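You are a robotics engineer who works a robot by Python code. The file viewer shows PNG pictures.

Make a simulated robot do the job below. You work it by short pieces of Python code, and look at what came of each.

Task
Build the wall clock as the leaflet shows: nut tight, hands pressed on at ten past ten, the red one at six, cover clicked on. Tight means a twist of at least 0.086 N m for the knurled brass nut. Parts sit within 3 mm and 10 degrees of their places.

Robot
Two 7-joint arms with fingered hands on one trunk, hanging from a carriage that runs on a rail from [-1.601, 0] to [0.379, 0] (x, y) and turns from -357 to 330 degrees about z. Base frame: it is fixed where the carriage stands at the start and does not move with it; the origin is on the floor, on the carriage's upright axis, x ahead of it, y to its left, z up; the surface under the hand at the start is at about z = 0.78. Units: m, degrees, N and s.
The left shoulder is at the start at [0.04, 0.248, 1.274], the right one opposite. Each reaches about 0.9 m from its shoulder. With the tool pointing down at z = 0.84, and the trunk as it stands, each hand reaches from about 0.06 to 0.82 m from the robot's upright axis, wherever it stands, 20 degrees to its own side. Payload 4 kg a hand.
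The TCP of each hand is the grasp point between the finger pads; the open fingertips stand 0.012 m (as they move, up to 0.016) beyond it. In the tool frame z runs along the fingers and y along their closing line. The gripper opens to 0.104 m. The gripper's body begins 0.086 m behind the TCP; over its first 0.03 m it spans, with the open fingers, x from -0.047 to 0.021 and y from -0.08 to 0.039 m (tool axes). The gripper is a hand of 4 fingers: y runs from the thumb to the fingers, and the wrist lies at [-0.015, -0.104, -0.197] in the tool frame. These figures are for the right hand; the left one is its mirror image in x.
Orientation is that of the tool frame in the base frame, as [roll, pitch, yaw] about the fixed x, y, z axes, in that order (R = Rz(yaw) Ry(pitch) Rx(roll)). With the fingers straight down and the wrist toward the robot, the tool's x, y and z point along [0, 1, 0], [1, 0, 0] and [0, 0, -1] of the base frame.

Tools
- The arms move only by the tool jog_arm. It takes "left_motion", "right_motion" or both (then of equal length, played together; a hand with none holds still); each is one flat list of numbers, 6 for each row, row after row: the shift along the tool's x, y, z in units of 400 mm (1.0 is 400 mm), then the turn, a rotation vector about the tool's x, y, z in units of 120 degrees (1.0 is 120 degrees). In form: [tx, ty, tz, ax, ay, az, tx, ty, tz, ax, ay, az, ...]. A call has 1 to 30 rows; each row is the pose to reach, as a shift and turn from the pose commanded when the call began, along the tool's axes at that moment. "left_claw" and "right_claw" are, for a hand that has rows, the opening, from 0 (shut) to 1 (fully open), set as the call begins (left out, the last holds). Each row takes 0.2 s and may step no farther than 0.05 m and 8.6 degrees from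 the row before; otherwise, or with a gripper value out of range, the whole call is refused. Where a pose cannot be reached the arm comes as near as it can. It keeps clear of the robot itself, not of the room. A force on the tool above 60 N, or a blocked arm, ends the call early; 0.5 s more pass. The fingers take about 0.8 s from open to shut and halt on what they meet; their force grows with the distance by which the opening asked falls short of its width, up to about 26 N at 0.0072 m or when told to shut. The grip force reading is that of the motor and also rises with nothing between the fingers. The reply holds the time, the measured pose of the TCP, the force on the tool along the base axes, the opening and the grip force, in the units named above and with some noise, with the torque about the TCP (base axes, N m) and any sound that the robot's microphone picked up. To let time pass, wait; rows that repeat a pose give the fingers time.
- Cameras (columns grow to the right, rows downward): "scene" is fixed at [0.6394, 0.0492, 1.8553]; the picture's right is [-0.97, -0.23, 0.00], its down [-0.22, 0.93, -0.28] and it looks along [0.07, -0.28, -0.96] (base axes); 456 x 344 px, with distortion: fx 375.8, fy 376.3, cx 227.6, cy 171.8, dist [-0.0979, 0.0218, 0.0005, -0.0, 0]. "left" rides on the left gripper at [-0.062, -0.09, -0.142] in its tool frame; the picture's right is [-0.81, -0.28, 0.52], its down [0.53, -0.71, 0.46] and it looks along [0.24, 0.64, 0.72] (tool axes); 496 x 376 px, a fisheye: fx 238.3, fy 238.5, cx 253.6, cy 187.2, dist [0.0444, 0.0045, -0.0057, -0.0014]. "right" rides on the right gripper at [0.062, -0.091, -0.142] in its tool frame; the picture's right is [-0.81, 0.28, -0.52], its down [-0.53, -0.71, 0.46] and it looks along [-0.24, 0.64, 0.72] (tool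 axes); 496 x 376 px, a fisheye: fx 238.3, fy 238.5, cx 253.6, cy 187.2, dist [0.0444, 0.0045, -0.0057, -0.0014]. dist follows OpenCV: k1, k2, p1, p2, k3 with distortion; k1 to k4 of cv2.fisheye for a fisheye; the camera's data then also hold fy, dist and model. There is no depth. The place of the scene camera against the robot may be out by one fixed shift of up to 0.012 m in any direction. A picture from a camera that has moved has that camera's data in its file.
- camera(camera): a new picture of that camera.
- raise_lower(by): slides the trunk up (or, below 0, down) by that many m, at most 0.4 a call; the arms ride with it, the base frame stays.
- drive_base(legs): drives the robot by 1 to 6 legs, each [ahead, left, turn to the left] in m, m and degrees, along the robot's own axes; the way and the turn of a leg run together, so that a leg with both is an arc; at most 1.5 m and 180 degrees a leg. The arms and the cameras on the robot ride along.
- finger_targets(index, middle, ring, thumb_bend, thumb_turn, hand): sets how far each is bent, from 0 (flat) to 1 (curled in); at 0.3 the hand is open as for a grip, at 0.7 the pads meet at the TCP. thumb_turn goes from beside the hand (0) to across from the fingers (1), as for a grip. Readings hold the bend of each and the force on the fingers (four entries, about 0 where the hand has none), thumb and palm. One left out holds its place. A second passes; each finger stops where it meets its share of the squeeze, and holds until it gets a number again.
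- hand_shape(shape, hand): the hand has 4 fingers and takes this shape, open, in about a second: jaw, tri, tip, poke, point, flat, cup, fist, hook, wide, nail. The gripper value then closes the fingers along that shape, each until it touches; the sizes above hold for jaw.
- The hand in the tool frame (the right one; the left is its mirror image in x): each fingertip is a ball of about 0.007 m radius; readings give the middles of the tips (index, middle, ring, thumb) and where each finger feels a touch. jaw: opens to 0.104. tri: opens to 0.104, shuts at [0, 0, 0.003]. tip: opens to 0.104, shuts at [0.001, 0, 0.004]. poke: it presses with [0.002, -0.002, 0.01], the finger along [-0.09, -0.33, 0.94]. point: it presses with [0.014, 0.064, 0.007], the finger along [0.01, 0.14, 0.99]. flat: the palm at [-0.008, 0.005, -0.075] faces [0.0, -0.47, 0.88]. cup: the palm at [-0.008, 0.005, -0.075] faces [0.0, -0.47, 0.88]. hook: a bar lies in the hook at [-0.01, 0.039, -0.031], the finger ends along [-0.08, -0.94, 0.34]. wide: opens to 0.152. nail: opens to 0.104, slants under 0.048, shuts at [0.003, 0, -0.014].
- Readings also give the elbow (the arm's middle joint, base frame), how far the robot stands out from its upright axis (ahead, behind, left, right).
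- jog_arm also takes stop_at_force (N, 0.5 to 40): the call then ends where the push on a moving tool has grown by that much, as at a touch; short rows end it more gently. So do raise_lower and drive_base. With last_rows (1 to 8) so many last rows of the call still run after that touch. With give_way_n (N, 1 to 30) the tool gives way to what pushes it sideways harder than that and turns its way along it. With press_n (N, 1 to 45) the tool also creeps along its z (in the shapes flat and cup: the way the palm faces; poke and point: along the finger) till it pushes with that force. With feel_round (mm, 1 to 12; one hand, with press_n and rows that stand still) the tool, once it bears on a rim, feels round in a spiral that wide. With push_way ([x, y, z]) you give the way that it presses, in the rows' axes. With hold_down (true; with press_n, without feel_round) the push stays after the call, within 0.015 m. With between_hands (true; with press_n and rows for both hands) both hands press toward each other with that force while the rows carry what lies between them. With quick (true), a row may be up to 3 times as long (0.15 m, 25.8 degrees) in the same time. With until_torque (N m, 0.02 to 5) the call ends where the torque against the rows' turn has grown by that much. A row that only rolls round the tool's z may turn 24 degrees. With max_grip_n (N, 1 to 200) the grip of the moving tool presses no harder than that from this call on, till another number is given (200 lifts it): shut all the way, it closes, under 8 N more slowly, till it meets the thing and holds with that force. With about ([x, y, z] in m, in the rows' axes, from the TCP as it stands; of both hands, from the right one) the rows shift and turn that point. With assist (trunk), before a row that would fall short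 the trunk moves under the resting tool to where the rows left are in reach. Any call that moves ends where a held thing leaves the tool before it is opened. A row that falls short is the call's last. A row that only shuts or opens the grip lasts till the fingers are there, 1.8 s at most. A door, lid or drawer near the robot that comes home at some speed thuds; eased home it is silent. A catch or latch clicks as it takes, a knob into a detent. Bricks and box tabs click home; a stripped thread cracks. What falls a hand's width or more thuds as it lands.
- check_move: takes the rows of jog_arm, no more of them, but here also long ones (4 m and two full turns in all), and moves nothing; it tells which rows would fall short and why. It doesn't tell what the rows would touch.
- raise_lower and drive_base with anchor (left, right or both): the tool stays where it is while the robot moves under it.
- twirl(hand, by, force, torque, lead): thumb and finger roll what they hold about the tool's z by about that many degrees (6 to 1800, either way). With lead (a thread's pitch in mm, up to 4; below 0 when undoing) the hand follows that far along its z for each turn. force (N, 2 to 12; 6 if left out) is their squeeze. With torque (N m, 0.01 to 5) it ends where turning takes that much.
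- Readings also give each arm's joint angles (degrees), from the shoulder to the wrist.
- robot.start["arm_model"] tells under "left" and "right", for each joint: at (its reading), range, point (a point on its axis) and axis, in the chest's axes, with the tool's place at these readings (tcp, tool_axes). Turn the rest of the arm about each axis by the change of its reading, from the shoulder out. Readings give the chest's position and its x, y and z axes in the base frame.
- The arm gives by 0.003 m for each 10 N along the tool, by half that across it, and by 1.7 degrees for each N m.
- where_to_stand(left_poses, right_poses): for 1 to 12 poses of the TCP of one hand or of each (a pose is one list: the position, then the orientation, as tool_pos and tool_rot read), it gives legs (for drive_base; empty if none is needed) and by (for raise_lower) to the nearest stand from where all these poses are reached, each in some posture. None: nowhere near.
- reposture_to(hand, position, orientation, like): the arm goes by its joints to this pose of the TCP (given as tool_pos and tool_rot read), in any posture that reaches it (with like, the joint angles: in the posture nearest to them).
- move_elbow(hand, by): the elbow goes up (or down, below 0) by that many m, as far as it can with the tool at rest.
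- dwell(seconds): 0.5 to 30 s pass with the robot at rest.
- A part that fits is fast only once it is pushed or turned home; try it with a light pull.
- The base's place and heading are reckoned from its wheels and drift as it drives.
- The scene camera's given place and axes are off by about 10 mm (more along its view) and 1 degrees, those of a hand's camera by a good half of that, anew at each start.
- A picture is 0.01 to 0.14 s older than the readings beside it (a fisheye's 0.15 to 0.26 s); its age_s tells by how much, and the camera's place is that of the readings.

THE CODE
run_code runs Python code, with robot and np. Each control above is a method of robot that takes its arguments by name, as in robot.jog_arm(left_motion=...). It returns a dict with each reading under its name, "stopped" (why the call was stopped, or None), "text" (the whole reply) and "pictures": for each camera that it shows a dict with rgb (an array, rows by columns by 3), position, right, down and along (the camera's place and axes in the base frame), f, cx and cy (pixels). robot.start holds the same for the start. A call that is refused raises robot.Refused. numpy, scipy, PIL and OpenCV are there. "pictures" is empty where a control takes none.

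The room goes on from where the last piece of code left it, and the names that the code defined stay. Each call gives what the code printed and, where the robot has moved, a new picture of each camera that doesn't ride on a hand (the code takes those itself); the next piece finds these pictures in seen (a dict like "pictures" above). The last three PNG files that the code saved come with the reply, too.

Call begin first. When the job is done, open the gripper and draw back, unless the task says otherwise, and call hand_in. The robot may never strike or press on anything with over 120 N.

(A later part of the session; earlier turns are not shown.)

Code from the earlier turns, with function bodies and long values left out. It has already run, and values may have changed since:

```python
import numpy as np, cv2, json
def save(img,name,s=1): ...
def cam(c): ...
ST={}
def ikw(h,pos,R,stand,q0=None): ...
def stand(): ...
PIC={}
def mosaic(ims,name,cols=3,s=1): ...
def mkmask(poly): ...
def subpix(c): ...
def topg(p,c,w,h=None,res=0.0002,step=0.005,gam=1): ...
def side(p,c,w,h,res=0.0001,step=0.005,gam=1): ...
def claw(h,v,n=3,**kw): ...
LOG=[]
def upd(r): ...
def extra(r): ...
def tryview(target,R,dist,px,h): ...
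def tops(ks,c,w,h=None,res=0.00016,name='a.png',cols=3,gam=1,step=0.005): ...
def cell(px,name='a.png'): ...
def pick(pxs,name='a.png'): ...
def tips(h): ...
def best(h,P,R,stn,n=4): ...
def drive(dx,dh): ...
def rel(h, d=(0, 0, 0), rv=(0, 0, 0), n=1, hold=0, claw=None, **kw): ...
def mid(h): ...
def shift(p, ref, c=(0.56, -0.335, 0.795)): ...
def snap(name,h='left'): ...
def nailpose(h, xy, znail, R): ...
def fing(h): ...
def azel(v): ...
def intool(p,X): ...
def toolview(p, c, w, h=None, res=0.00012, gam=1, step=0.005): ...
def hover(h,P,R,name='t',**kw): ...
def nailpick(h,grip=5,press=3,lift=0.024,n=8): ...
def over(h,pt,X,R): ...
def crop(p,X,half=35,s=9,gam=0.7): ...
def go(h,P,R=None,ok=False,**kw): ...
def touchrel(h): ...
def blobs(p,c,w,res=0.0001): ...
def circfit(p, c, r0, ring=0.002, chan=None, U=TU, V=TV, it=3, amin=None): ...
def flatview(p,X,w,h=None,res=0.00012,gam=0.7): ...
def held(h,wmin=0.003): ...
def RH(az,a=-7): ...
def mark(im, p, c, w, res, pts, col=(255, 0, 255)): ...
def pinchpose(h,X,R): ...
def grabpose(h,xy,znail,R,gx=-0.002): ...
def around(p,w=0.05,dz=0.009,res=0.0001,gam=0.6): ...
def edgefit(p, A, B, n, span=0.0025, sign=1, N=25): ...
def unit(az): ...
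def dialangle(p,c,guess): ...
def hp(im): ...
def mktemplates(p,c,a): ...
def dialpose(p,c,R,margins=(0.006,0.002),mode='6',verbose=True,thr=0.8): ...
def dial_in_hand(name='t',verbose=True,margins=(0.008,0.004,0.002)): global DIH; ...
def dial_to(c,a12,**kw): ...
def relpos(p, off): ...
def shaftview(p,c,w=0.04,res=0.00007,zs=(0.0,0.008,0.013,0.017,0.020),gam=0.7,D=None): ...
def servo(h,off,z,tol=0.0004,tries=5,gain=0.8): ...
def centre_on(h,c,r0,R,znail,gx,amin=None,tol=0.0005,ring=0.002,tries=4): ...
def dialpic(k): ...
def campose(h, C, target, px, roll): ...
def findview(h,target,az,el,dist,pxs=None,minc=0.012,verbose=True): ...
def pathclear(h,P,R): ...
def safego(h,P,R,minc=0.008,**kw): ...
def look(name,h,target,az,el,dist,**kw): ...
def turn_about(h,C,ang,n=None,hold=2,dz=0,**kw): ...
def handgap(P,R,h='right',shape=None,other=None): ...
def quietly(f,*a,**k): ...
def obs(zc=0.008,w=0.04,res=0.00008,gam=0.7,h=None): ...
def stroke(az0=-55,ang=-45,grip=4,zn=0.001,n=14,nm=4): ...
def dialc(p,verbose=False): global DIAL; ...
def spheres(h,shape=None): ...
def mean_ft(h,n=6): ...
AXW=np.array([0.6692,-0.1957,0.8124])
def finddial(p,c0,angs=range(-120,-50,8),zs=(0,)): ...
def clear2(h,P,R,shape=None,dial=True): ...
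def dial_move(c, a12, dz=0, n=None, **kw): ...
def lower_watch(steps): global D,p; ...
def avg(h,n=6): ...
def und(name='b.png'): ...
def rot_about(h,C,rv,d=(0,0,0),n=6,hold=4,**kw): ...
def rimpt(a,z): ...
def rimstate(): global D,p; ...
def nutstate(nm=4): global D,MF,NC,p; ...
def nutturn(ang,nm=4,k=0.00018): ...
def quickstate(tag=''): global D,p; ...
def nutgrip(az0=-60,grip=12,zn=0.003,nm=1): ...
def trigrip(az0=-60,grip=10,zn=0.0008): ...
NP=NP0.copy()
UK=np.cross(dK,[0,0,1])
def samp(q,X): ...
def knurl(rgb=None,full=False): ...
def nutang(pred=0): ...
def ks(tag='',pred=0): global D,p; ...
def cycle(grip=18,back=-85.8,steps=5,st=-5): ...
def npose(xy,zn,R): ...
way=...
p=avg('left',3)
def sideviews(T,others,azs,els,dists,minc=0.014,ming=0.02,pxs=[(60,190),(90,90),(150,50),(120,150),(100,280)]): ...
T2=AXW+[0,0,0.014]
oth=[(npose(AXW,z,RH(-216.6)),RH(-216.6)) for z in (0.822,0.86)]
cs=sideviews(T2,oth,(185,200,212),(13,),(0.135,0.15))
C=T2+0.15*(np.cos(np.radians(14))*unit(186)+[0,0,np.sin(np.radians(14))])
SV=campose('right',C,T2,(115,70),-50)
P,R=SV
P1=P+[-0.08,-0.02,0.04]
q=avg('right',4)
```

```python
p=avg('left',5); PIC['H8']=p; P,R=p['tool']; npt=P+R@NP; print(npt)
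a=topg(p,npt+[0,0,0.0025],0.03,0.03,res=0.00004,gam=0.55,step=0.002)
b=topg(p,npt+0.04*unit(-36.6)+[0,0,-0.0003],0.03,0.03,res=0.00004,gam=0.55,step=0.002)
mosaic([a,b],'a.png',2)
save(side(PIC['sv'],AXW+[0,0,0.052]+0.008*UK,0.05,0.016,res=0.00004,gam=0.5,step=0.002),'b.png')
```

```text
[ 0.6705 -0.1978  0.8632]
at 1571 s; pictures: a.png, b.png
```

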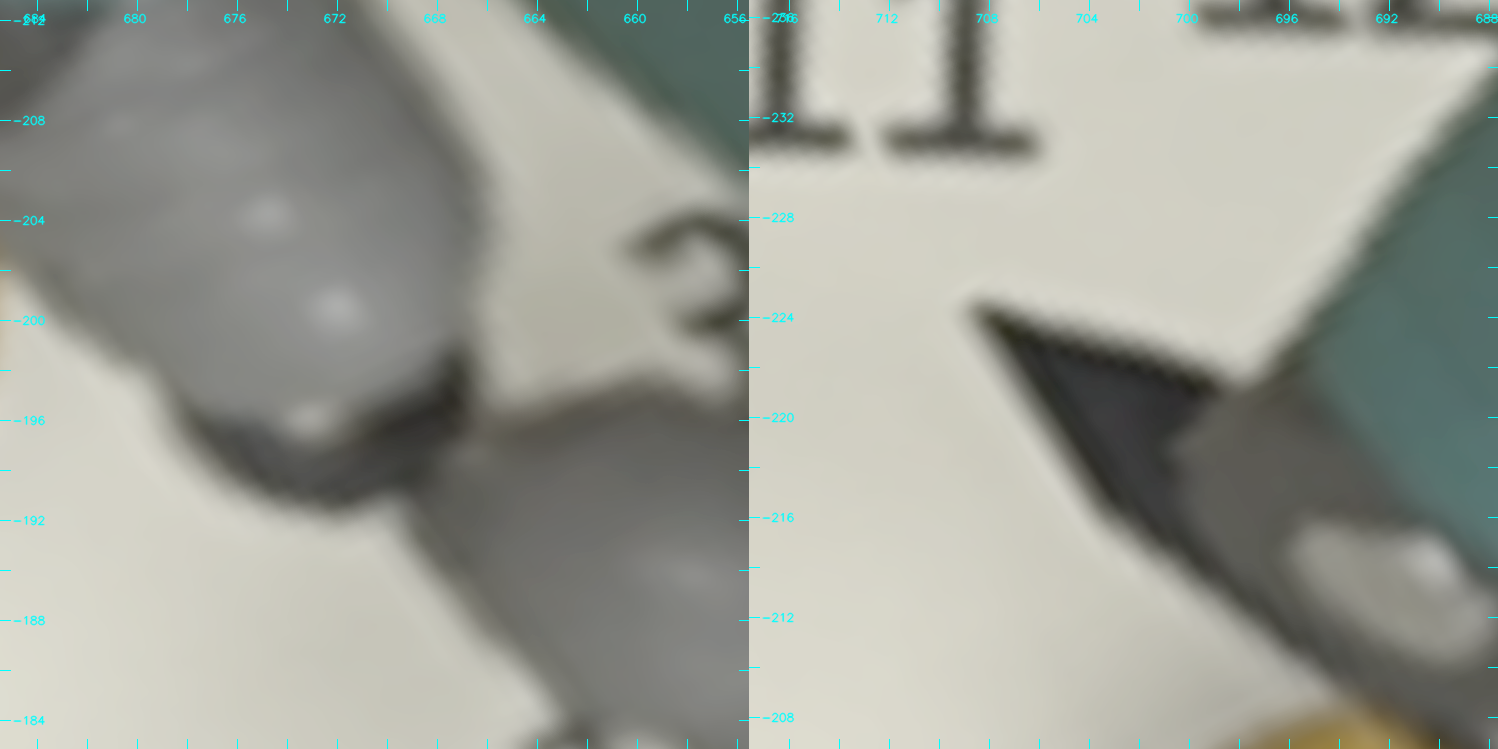

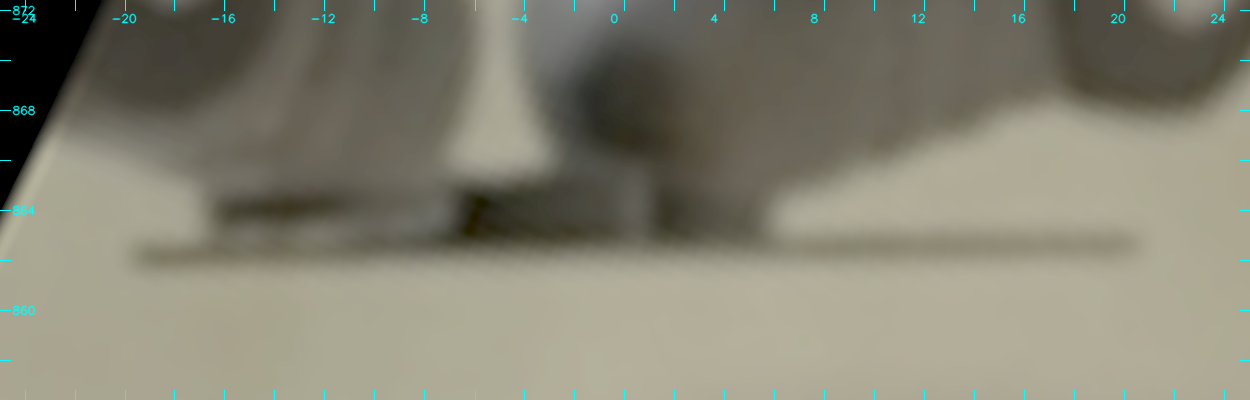

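```python
P,R=p['tool']; HO=R.T@(np.array([0.6724,-0.1982,0.8627])-P); print(HO)
D=dialc(p,True); print(D[0])
c,r_,e=circfit(p,D[0]+[0,0,0.0062],0.0102,ring=0.0015,amin=(-150,-20)); print('nut far edge',c-D[0],r_,e)
mosaic([topg(p,D[0]+[0,0,z],0.024,res=0.00004,gam=0.7,step=0.002) for z in (0.0063,0.0121,0.0196)],'a.png',3)
```

```text
[-0.0035 -0.0022 -0.0069]
dial n 15 rms 0.17 c [ 0.6686 -0.1943  0.8118] az12 -91.6 normal tilt(deg) [0. 0.]
[ 0.6678 -0.1943  0.8118]
nut far edge [0.002  0.0002 0.0062] 0.011006904117166443 0.11569421530108724
at 1571 s; pictures: a.png
```

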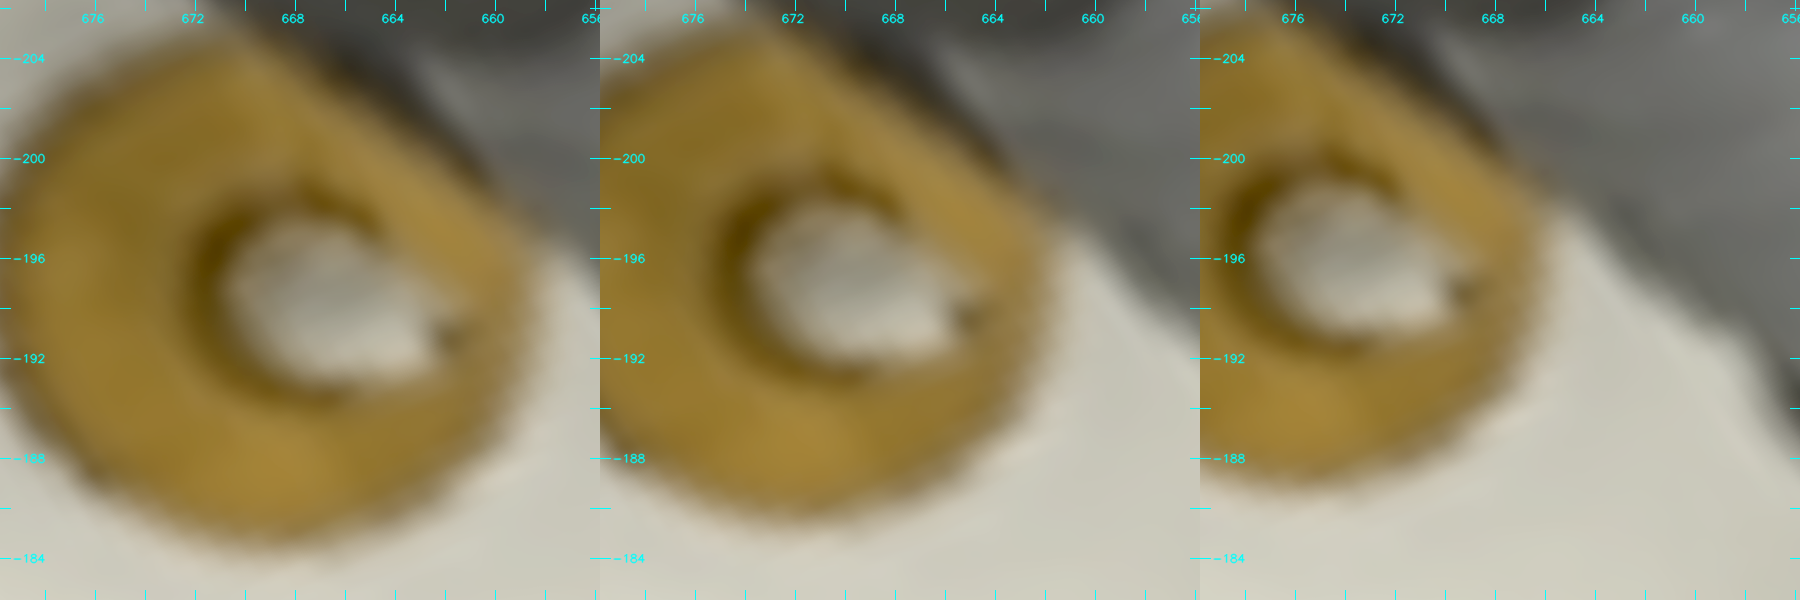

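```python
SOFF=np.array([-0.0003,-0.0001,0])
SQ=dict(PIC['sv'])
def sv(zc=0.014,w=0.05,h=0.026,res=0.00005,gam=0.6,n=2):
    q=dict(SQ); q['rgb']=np.mean([cam('right')['rgb'] for i in range(n)],0).round().astype(np.uint8); return side(q,AXW+[0,0,zc],w,h,res=res,gam=gam,step=0.002)
def hubto(z,tol=0.0004,tries=5,gain=0.6,**kw):
    global p,D
    for i in range(tries+1):
        es=[]
        for k in range(2):
            p=snap('t'); e,D=relpos(p,p['tool'][1]@HO); es.append(e)
        e=np.mean(es,0); print('   e',(e*1000).round(2),ST['left_mean force'],ST['left_grip_width'])
        if (np.hypot(*e[:2])<tol and abs(e[2]-z)<0.0006) or i==tries: break
        g=gain if np.hypot(*e[:2])<0.002 else 0.9
        r=rel('left',(-g*e[0],-g*e[1],z-e[2]),n=max(2,int(abs(z-e[2])/0.004)+1),hold=4,**kw)
        if r['stopped']: print(r['stopped']); break
    return e
rel('left',(0,0,0),(0,0,-0.8),n=1,hold=1)
hubto(0.027); hubto(0.022); save(sv(0.018),'a.png'); fing('left')
```

```text
e [ 4.05 -3.56 50.81] [0.14, -0.13, -0.4] 0.006
   e [ 0.86 -0.12 27.25] [-0.18, -0.34, 0.15] 0.006
   e [-0.15 -0.32 27.21] [0.17, 0.21, 0.12] 0.006
   e [-0.16 -0.31 27.18] [0.17, 0.21, 0.12] 0.006
   e [-0.13 -0.37 22.31] [-0.21, 0.14, -0.28] 0.006
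   left w 0.006 gf 2.7 ff [2.7, 0.0, 0.1, 0.0, 2.5, 0.0] tips [[-0.0026, 0.0087, -0.0123], [-0.0035, -0.0125, -0.0148]] touch [[-0.0032, 0.0049, -0.0066], None, None, [-0.0026, -0.0066, -0.0079]] F [-0.21, 0.14, -0.28] pos [0.6662, -0.1956, 0.8278]
at 1576 s; pictures: scene, a.png
```

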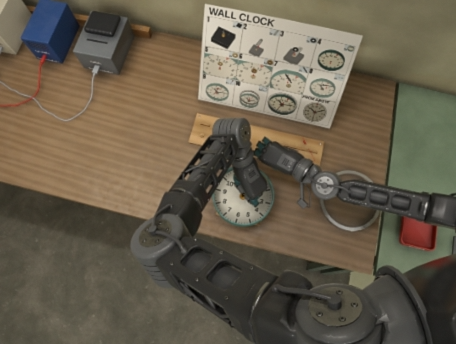

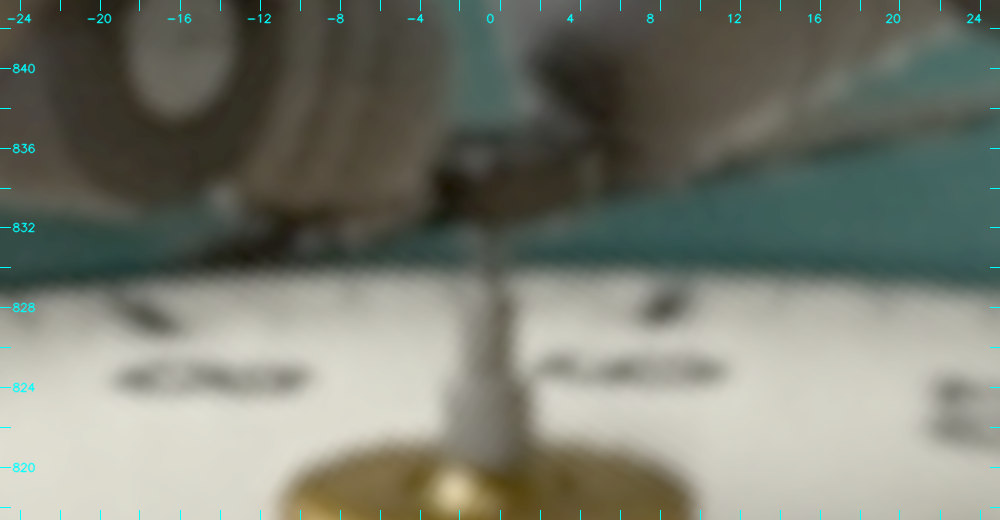

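```python
ims=[]
for z in (0.0185,0.016,0.0138):
    e=hubto(z,tries=3,tol=0.00035); ims.append(sv(0.014,h=0.022)); fing('left')
    if ST['left_mean force'][2]>0.9 or ST['left_grip_width']<0.003: break
mosaic(ims,'a.png',1)
```

```text
e [-0.13 -0.37 22.31] [-0.21, 0.14, -0.28] 0.006
   >> [t=1577.6] stopped in row 5 (left hand): the held thing left the tool; the commanded pose is now the measured one
stopped in row 5 (left hand): the held thing left the tool; the commanded pose is now the measured one
   left w 0.0021 gf 3.1 ff [0.1, 0.0, 0.1, 0.1, 1.3, 0.0] tips [[-0.0037, 0.0043, -0.0154], [-0.0036, -0.0098, -0.0162]] touch [None, None, None, [-0.0031, -0.006, -0.0084]] F [0.66, -0.09, 0.03] pos [0.6649, -0.1944, 0.8236]
at 1578 s; pictures: scene, a.png
```

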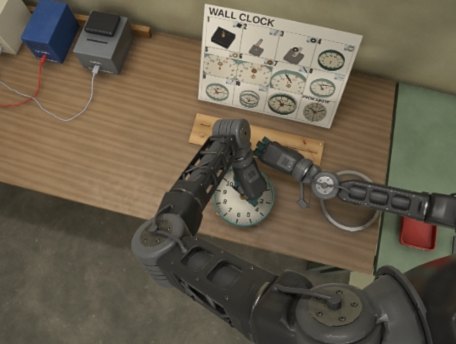

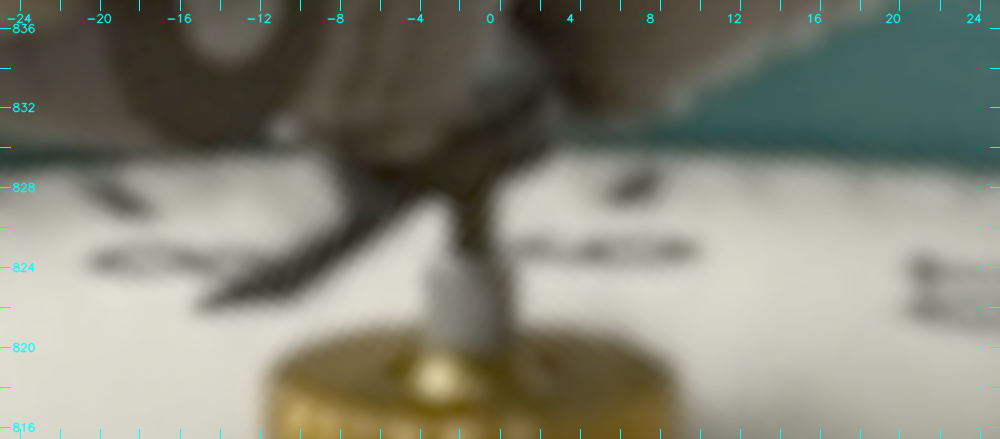

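```python
print([ (l['t'],l['left_tool_pos'],l['left_grip_width'],l['left_contact_force']) for l in LOG[-3:]])
print(LOG[-1]['text'][:600])
p=avg('left',3); save(crop(p,AXW+[0,0,0.018],half=60,s=7,gam=0.6),'a.png')
save(sv(0.016,w=0.08,h=0.045,res=0.00007,gam=0.5,n=4),'b.png'); D=dialc(p,True); print(relpos(p,p['tool'][1]@HO)[0])
```

```text
[(1574.9, [0.6644, -0.197, 0.8319], 0.006, [0.6, 0.2, 0.3]), (1576.2, [0.6662, -0.1956, 0.8278], 0.006, [0.2, 0.8, -0.6]), (1577.6, [0.6649, -0.1944, 0.8236], 0.0021, [1.0, -0.9, 0.7])]
t: 1577.6
left_tool_pos: [0.6649, -0.1944, 0.8236]
left_tool_rot: [-180.0, 6.9, -127.2]
left_contact_force: [1.0, -0.9, 0.7]
left_mean force: [0.66, -0.09, 0.03]
left_ft_torque: [0.02, 0.0, 0.01]
left_grip_width: 0.0021
left_finger_force: 3.1
left_shape: nail
left_bend: [0.76, 0.97, 0.99, 0.5, 1.0]
left_finger forces: [0.1, 0.0, 0.1, 0.1, 1.3, 0.0]
left_fingertips: [[-0.0037, 0.0043, -0.0154], [0.0096, -0.0027, -0.0544], [0.0247, -0.0063, -0.0612], [-0.0036, -0.0098, -0.0162]]
left_touch: [-, -, -, [-0.0031, -0.006, -0.0084]]
left_joint angles: [40.8, 43.2, -75.9, 79.9, 87.8, -87.9, -120.5]
le
dial n 15 rms 0.17 c [ 0.6679 -0.1924  0.8121] az12 -90.6 normal tilt(deg) [0. 0.]
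[ 0.0008 -0.0009  0.0187]
at 1578 s; pictures: a.png, b.png
```

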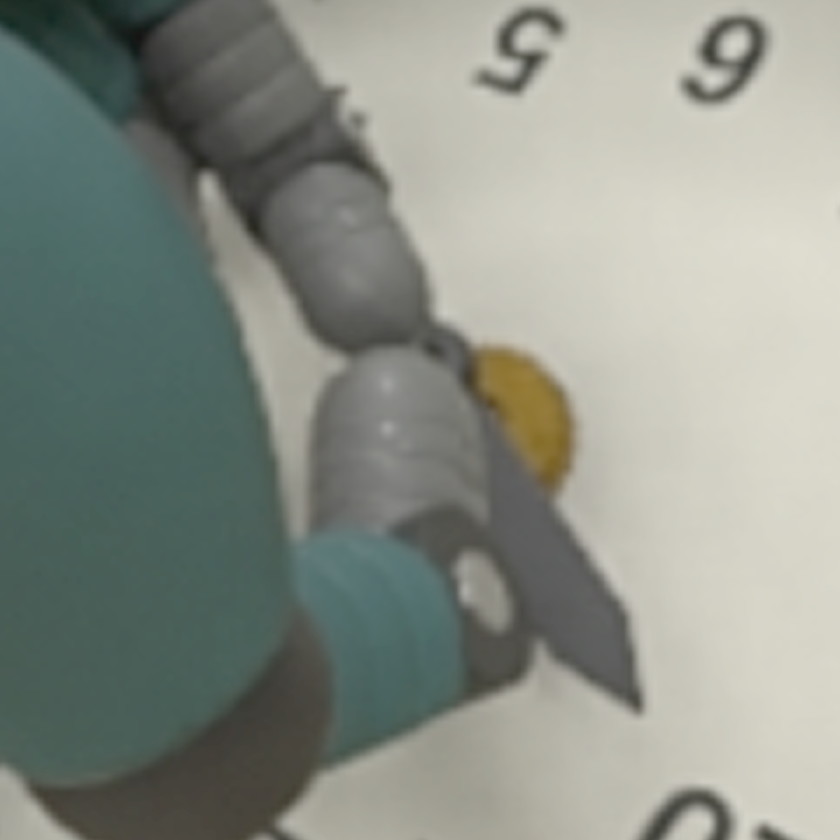

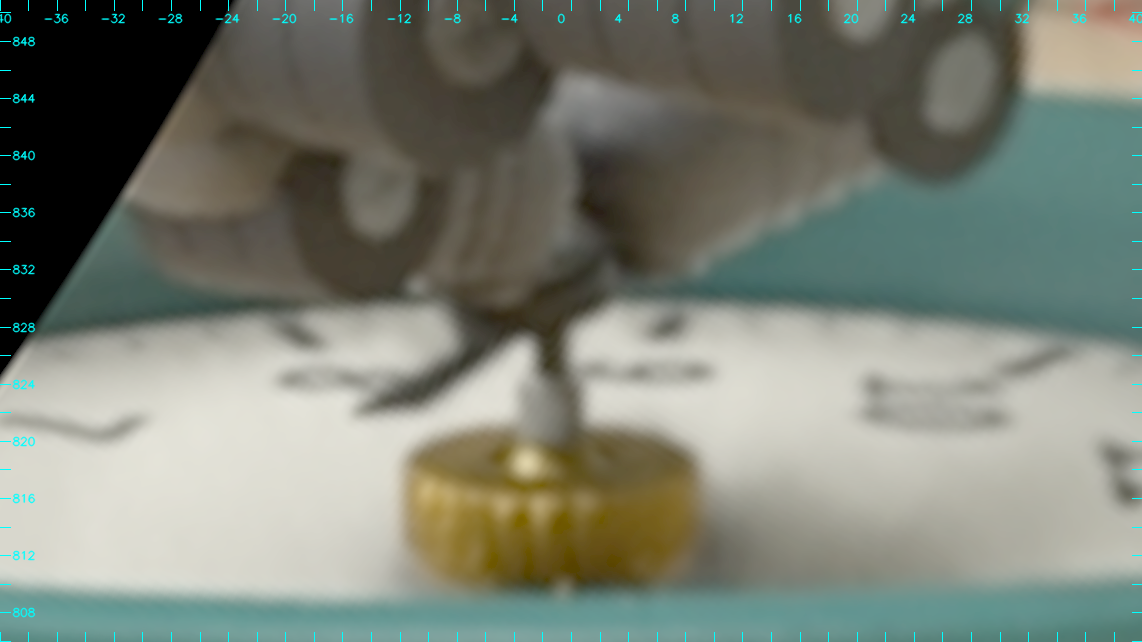

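```python
ims=[]
r=claw('left',0.08,4); fing('left'); ims.append(sv(0.016,w=0.08,h=0.034,res=0.00008,gam=0.5))
r=rel('left',(0,0,0.004),n=4,hold=2); fing('left'); ims.append(sv(0.016,w=0.08,h=0.034,res=0.00008,gam=0.5))
mosaic(ims,'b.png',1)
p=avg('left',3); save(crop(p,AXW+[0,0,0.018],half=60,s=7,gam=0.6),'a.png')
```

```text
left w 0.009 gf 0.2 ff [0.0, 0.0, 0.0, 0.0, 0.1, 0.1] tips [[-0.0029, 0.0121, -0.0139], [-0.0034, -0.0118, -0.0151]] touch None F [0.18, -0.14, 0.13] pos [0.6645, -0.194, 0.8235]
   left w 0.009 gf 0.1 ff [0.0, 0.0, 0.1, 0.1, 0.0, 0.0] tips [[-0.0029, 0.0121, -0.0139], [-0.0034, -0.0118, -0.0151]] touch None F [0.05, -0.34, -0.32] pos [0.6641, -0.1947, 0.8283]
at 1581 s; pictures: scene, b.png, a.png
```

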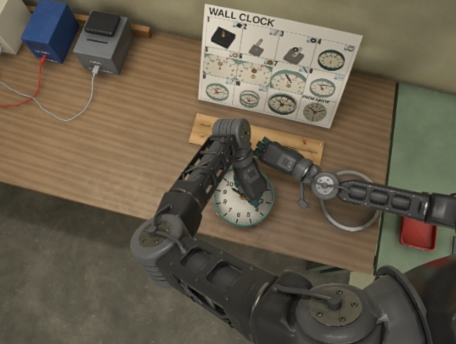

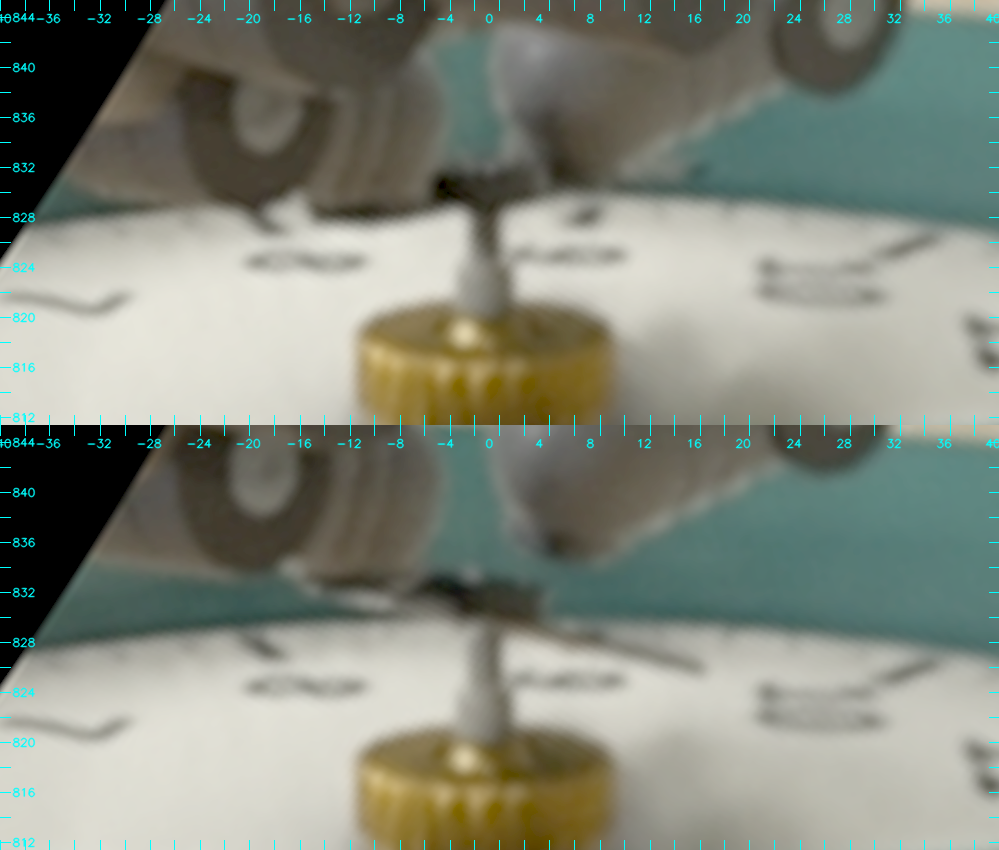

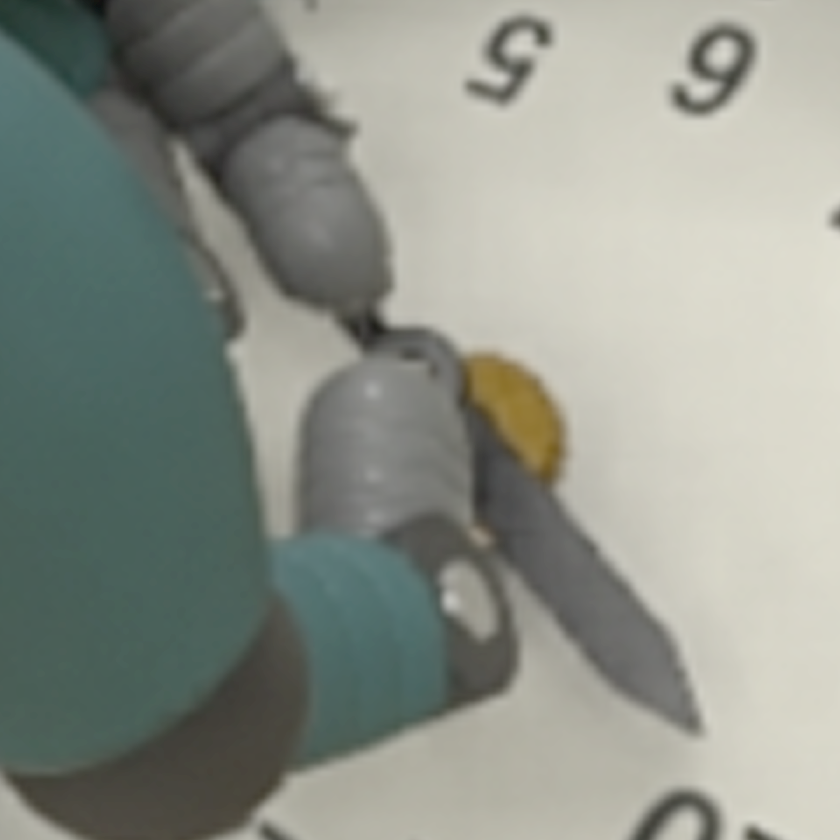

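```python
p=avg('left',6); D=dialc(p,True); print(D[0],p['tool'][0]+p['tool'][1]@NP)
mosaic([topg(p,D[0]+[0,0,0.0198],0.024,res=0.00003,gam=0.6,step=0.002),topg(p,D[0]+[0.02,-0.01,0.012],0.08,res=0.0001,gam=0.7)],'a.png',2)
save(sv(0.017,w=0.024,h=0.014,res=0.00002,gam=0.5,n=6),'b.png')
```

```text
dial n 15 rms 0.24 c [ 0.6681 -0.1936  0.8126] az12 -90.6 normal tilt(deg) [0. 0.]
[ 0.6678 -0.1937  0.8126] [ 0.6661 -0.1936  0.8358]
at 1581 s; pictures: a.png, b.png
```

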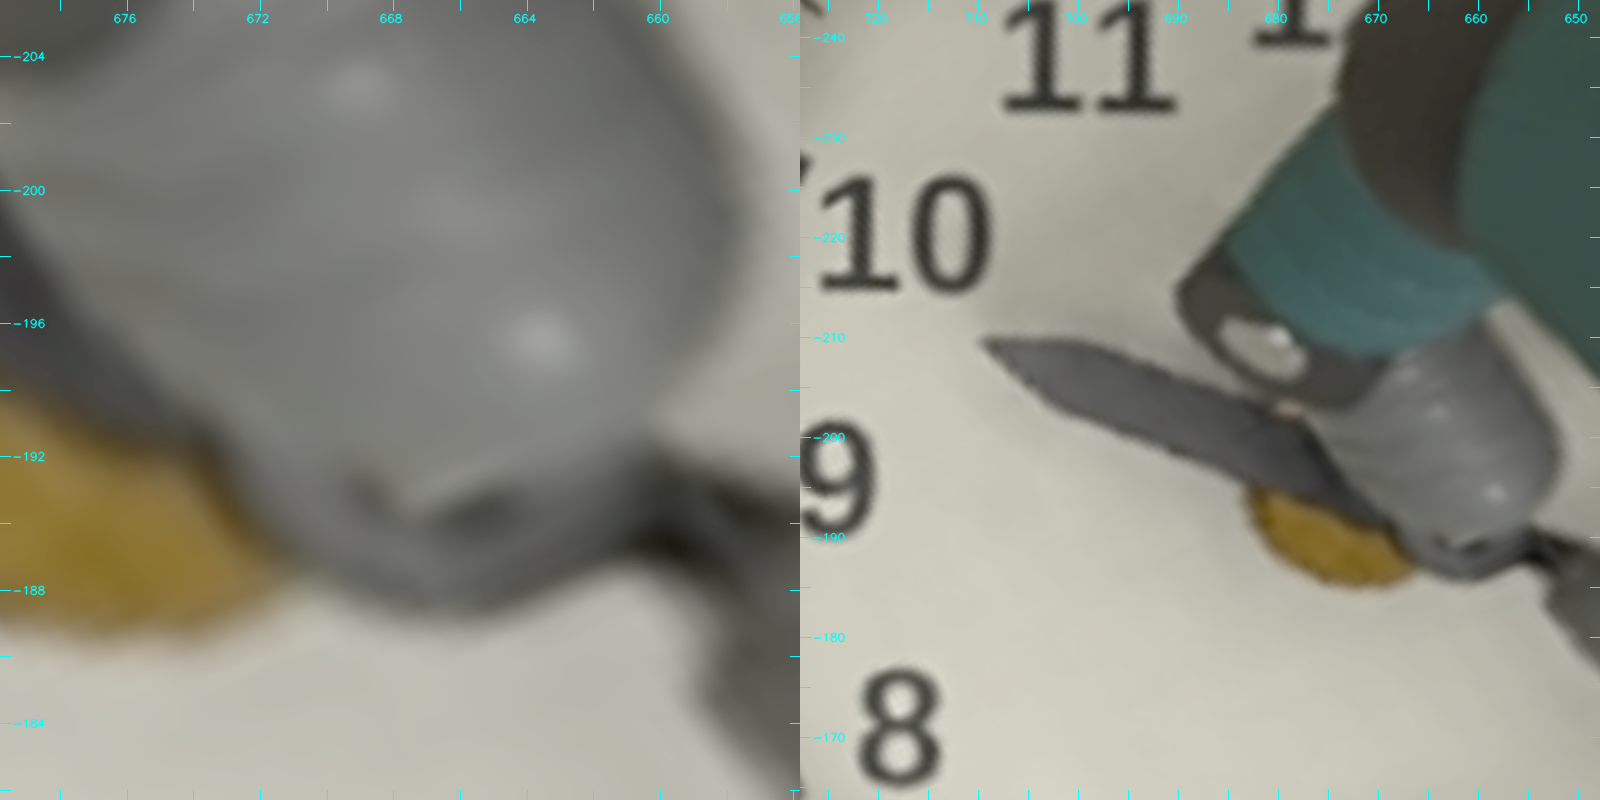

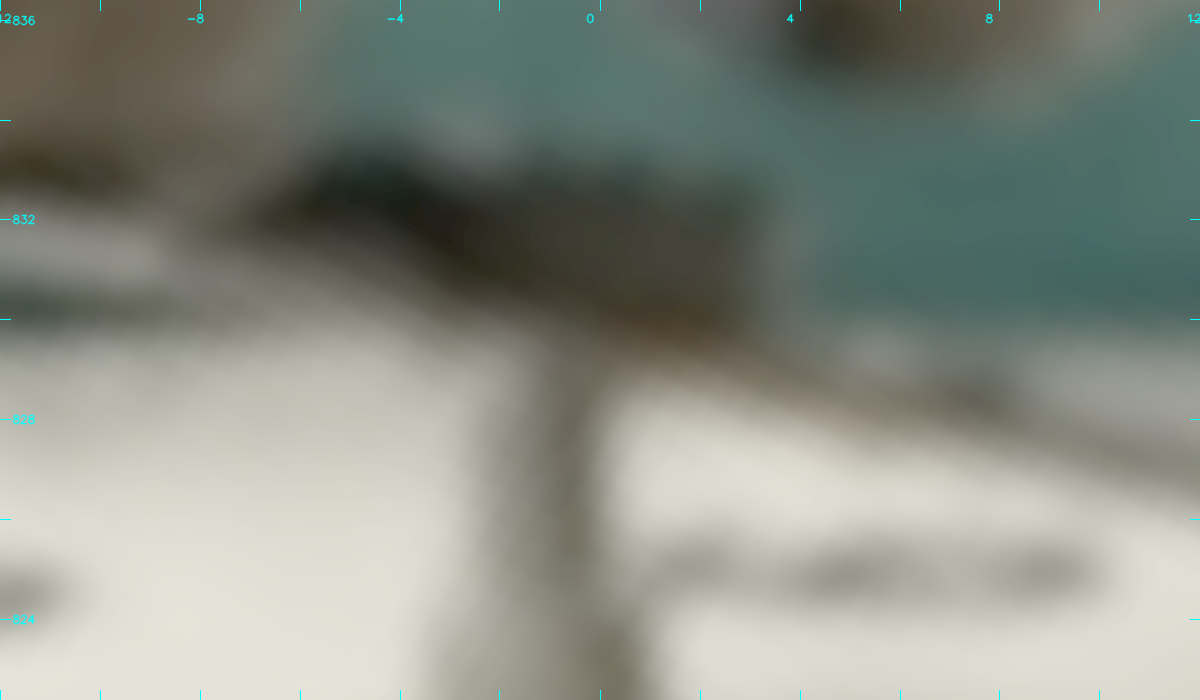

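```python
def meas(off=None,k=2):
    global p,D
    es=[]
    for i in range(k):
        p=snap('t'); e,D=relpos(p,p['tool'][1]@(HO if off is None else off)); es.append(e)
    return np.mean(es,0)
def creep(z,xy=(0,0),tol=0.00045,tries=10,dzmax=0.001,gain=0.55,off=None,fmax=0.9,verbose=True):
    # small steps: go down only while the point is over its mark
    for i in range(tries):
        e=meas(off); d=np.array(xy)-e[:2]; F=ST['left_mean force']
        if verbose: print('   e',(e*1000).round(2),F,ST['left_grip_width'])
        ok=np.hypot(*d)<tol
        if ok and abs(e[2]-z)<0.0004: return e
        if F[2]>fmax: print('   touch'); return e
        dz=np.clip(z-e[2],-dzmax,0.002) if (np.hypot(*d)<1.5*tol or z>e[2]) else 0
        r=rel('left',(gain*d[0],gain*d[1],dz),n=2,hold=4)
        if r['stopped']: print(r['stopped']); return meas(off)
    return meas(off)
r=rot_about('left',D[0],(0,0,12),n=8,hold=3)
e=creep(0.0195,xy=(-0.0005,0.0004),tol=0.0006); 
save(sv(0.016,w=0.06,h=0.026,res=0.00006,gam=0.5),'b.png'); p=avg('left',3); save(crop(p,AXW+[0,0,0.018],half=60,s=7,gam=0.6),'a.png')
```

```text
e [ 0.87 -1.44 22.26] [0.06, 0.08, -0.16] 0.009
   e [ 0.53  0.72 22.38] [0.52, 0.4, -0.01] 0.009
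   e [-0.47  0.46 22.31] [0.06, -0.03, 0.33] 0.009
   e [-0.46  0.45 21.3 ] [-0.03, -0.13, 0.03] 0.009
   e [-0.47  0.44 20.24] [-0.14, 0.42, -0.21] 0.009
   e [-0.48  0.4  20.33] [0.22, -0.18, -0.18] 0.009
   e [-0.5   0.42 19.26] [-0.19, -0.06, 0.31] 0.0095
at 1591 s; pictures: scene, b.png, a.png
```

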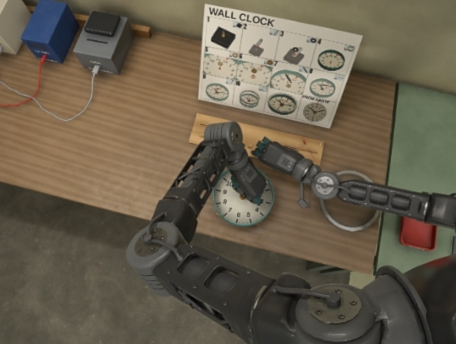

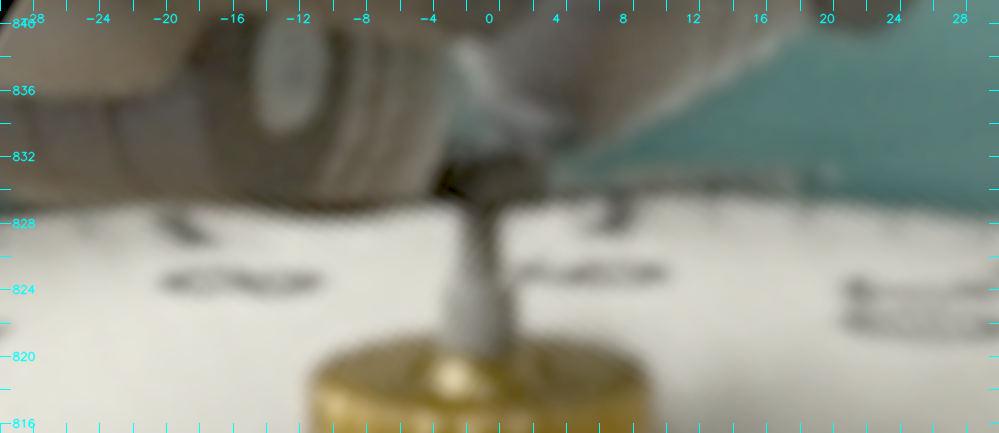

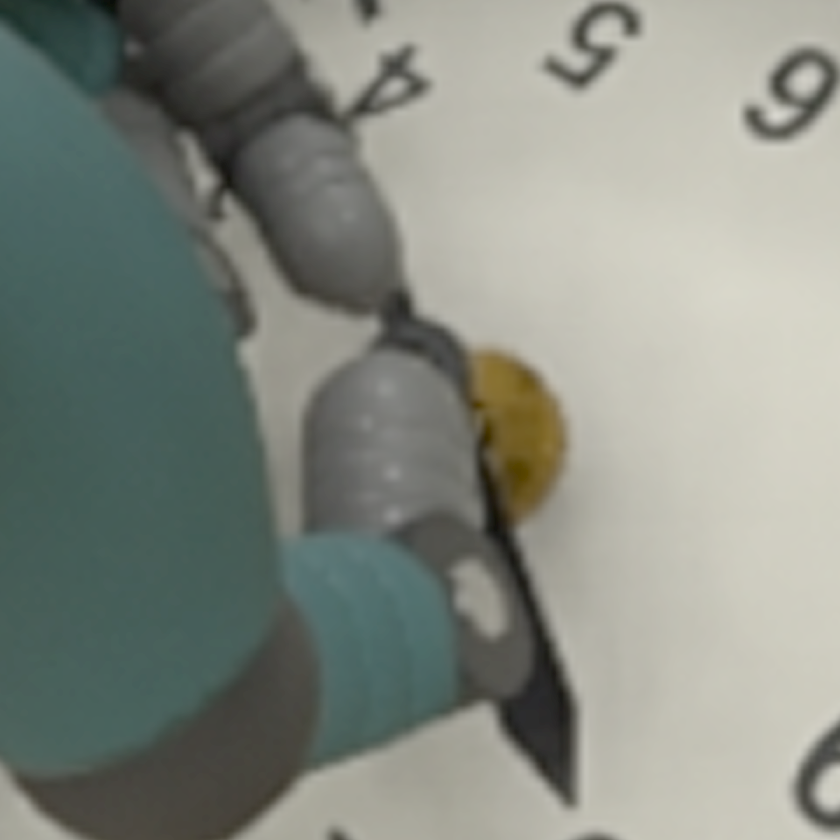

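```python
e=creep(0.0185,xy=(-0.0003,0.0002),tol=0.0006,tries=4); ims=[sv(0.016,w=0.06,h=0.022,res=0.00006,gam=0.5)]
r=claw('left',0.0,7,max_grip_n=3); fing('left'); print(meas()*1000); ims.append(sv(0.016,w=0.06,h=0.022,res=0.00006,gam=0.5))
mosaic(ims,'b.png',1); p=avg('left',3); save(crop(p,AXW+[0,0,0.018],half=60,s=7,gam=0.6),'a.png')
```

```text
e [-0.5   0.42 19.26] [-0.19, -0.06, 0.31] 0.0095
   e [-0.33  0.21 18.89] [0.19, -0.17, 1.8] 0.0095
   left w 0.0 gf 2.4 ff [0.0, 0.0, 0.0, 0.1, 0.1, 0.1] tips [[-0.0039, 0.0069, -0.014], [-0.0023, -0.0055, -0.016]] touch None F [0.02, 0.1, 0.45] pos [0.6639, -0.1949, 0.8236]
[-0.4689  0.2975 18.5877]
at 1595 s; pictures: scene, b.png, a.png
```

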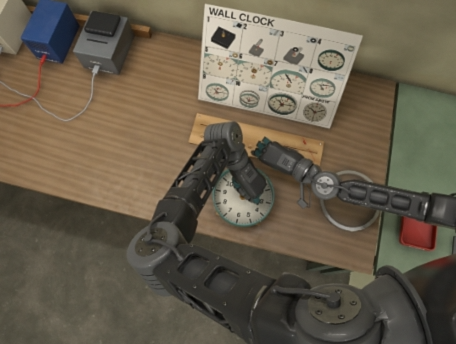

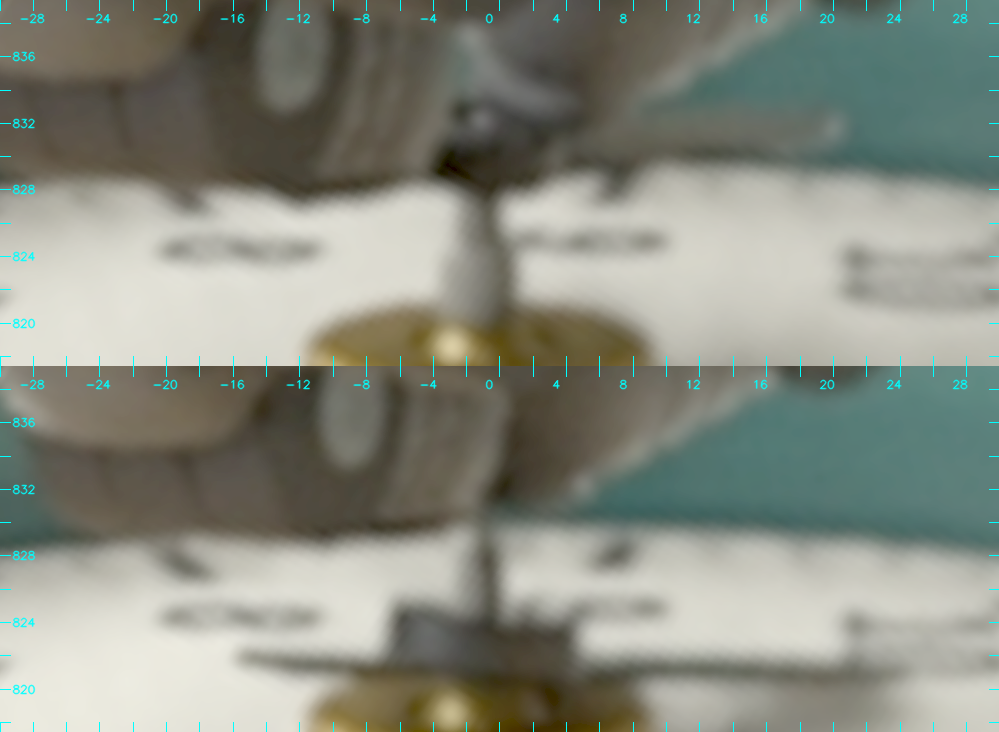

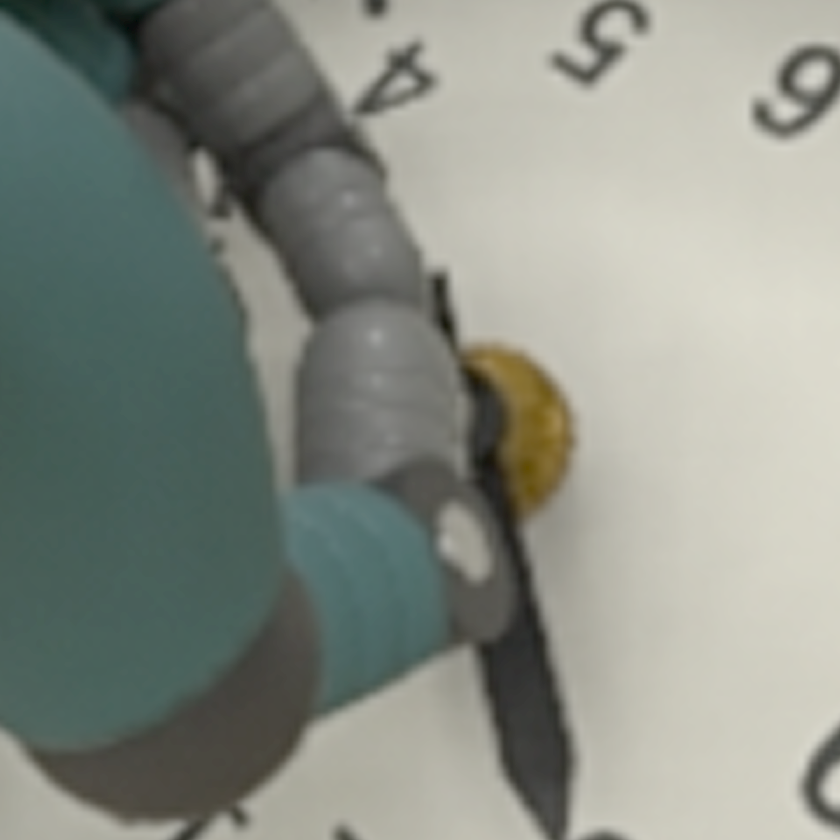

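```python
r=claw('left',0.10,4); r=rel('left',(0,0,0.02),n=4,hold=2)
r=rel('left',(-0.012,-0.014,0.0),n=3,hold=3)
p=avg('left',5); D=dialc(p,True); print(D[0]); PIC['H9']=p
save(topg(p,D[0]+[0.012,-0.008,0.007],0.09,res=0.0001,gam=0.7),'a.png')
save(sv(0.012,w=0.06,h=0.024,res=0.00005,gam=0.6,n=5),'b.png')
```

```text
dial n 17 rms 0.17 c [ 0.6676 -0.1937  0.8124] az12 -90.6 normal tilt(deg) [0. 0.]
[ 0.6673 -0.1938  0.8124]
at 1599 s; pictures: scene, a.png, b.png
```

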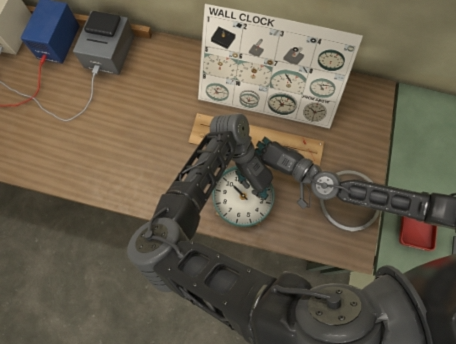

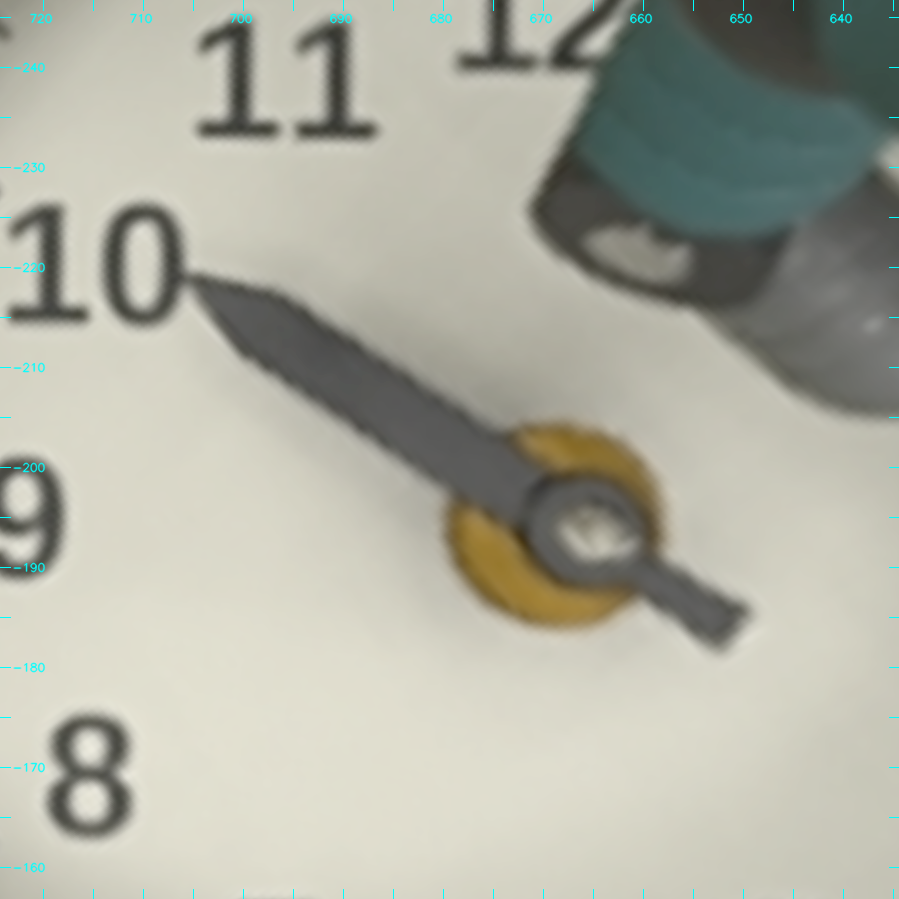

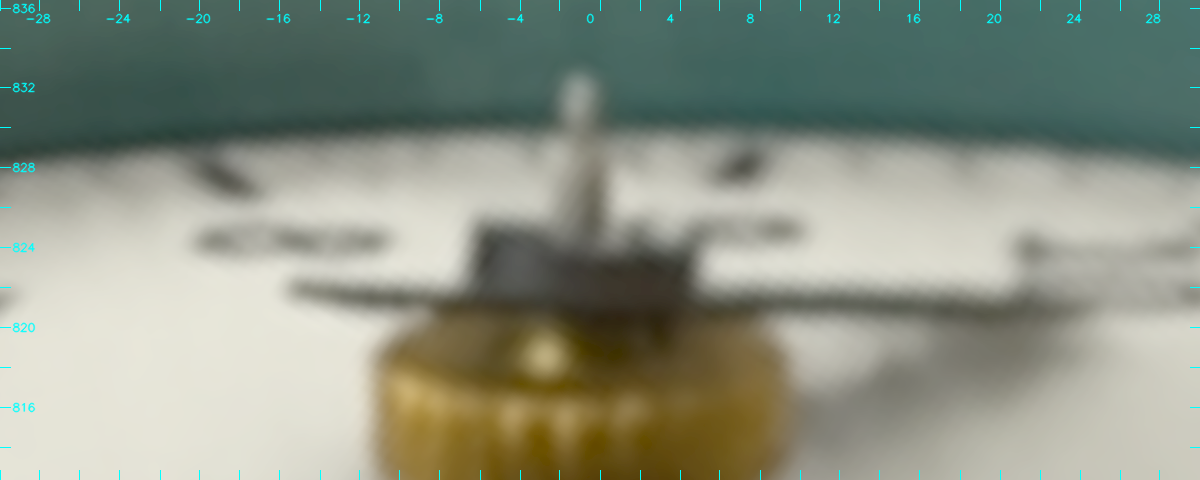

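```python
HO=np.array([-0.003,-0.0005,-0.0069]); R=RH(-215.6)
go('left',D[0]+[0,0,0.03]-R@HO+[0.001,-0.001,0],R,quiet=True,claw=0.10); print(ST['left_grip_width'])
e=hubto(0.022,tries=3,tol=0.0006)
e=creep(0.0125,tol=0.0008,tries=12,dzmax=0.002,verbose=False); print(e*1000); fing('left')
ims=[sv(0.012,w=0.06,h=0.02,res=0.00006)]
e=creep(0.0105,tol=0.0008,tries=5,dzmax=0.001); fing('left')
ims.append(sv(0.012,w=0.06,h=0.02,res=0.00006)); mosaic(ims,'b.png',1)
```

```text
0.0085
   e [ 0.94 -1.73 30.27] [0.03, -0.27, -0.09] 0.0085
   e [-0.12 -0.2  22.68] [-0.3, 0.09, 0.18] 0.0085
   e [ 0.89  0.24 21.19] [-0.11, 0.02, 0.07] 0.0085
   e [ 0.54  1.2  21.3 ] [0.14, 0.14, -0.24] 0.0085
[-0.6681 -0.2681 12.508 ]
   left w 0.0085 gf 0.0 ff [0.0, 0.1, 0.0, 0.1, 0.1, 0.0] tips [[-0.003, 0.0121, -0.0134], [-0.0023, -0.0131, -0.0146]] touch None F [-0.19, 0.0, 0.32] pos [0.6659, -0.1964, 0.8172]
   e [-0.67 -0.27 12.52] [-0.19, 0.0, 0.32] 0.0085
   e [ 0.35 -0.01 11.5 ] [-0.2, 0.08, -0.06] 0.0085
   e [ 0.27 -0.03 10.42] [0.16, 0.08, -0.05] 0.0085
   left w 0.0085 gf 0.0 ff [0.0, 0.0, 0.1, 0.0, 0.0, 0.0] tips [[-0.003, 0.0121, -0.0134], [-0.0023, -0.0131, -0.0146]] touch None F [0.16, 0.08, -0.05] pos [0.6657, -0.1952, 0.8148]
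at 1614 s; pictures: scene, b.png
```

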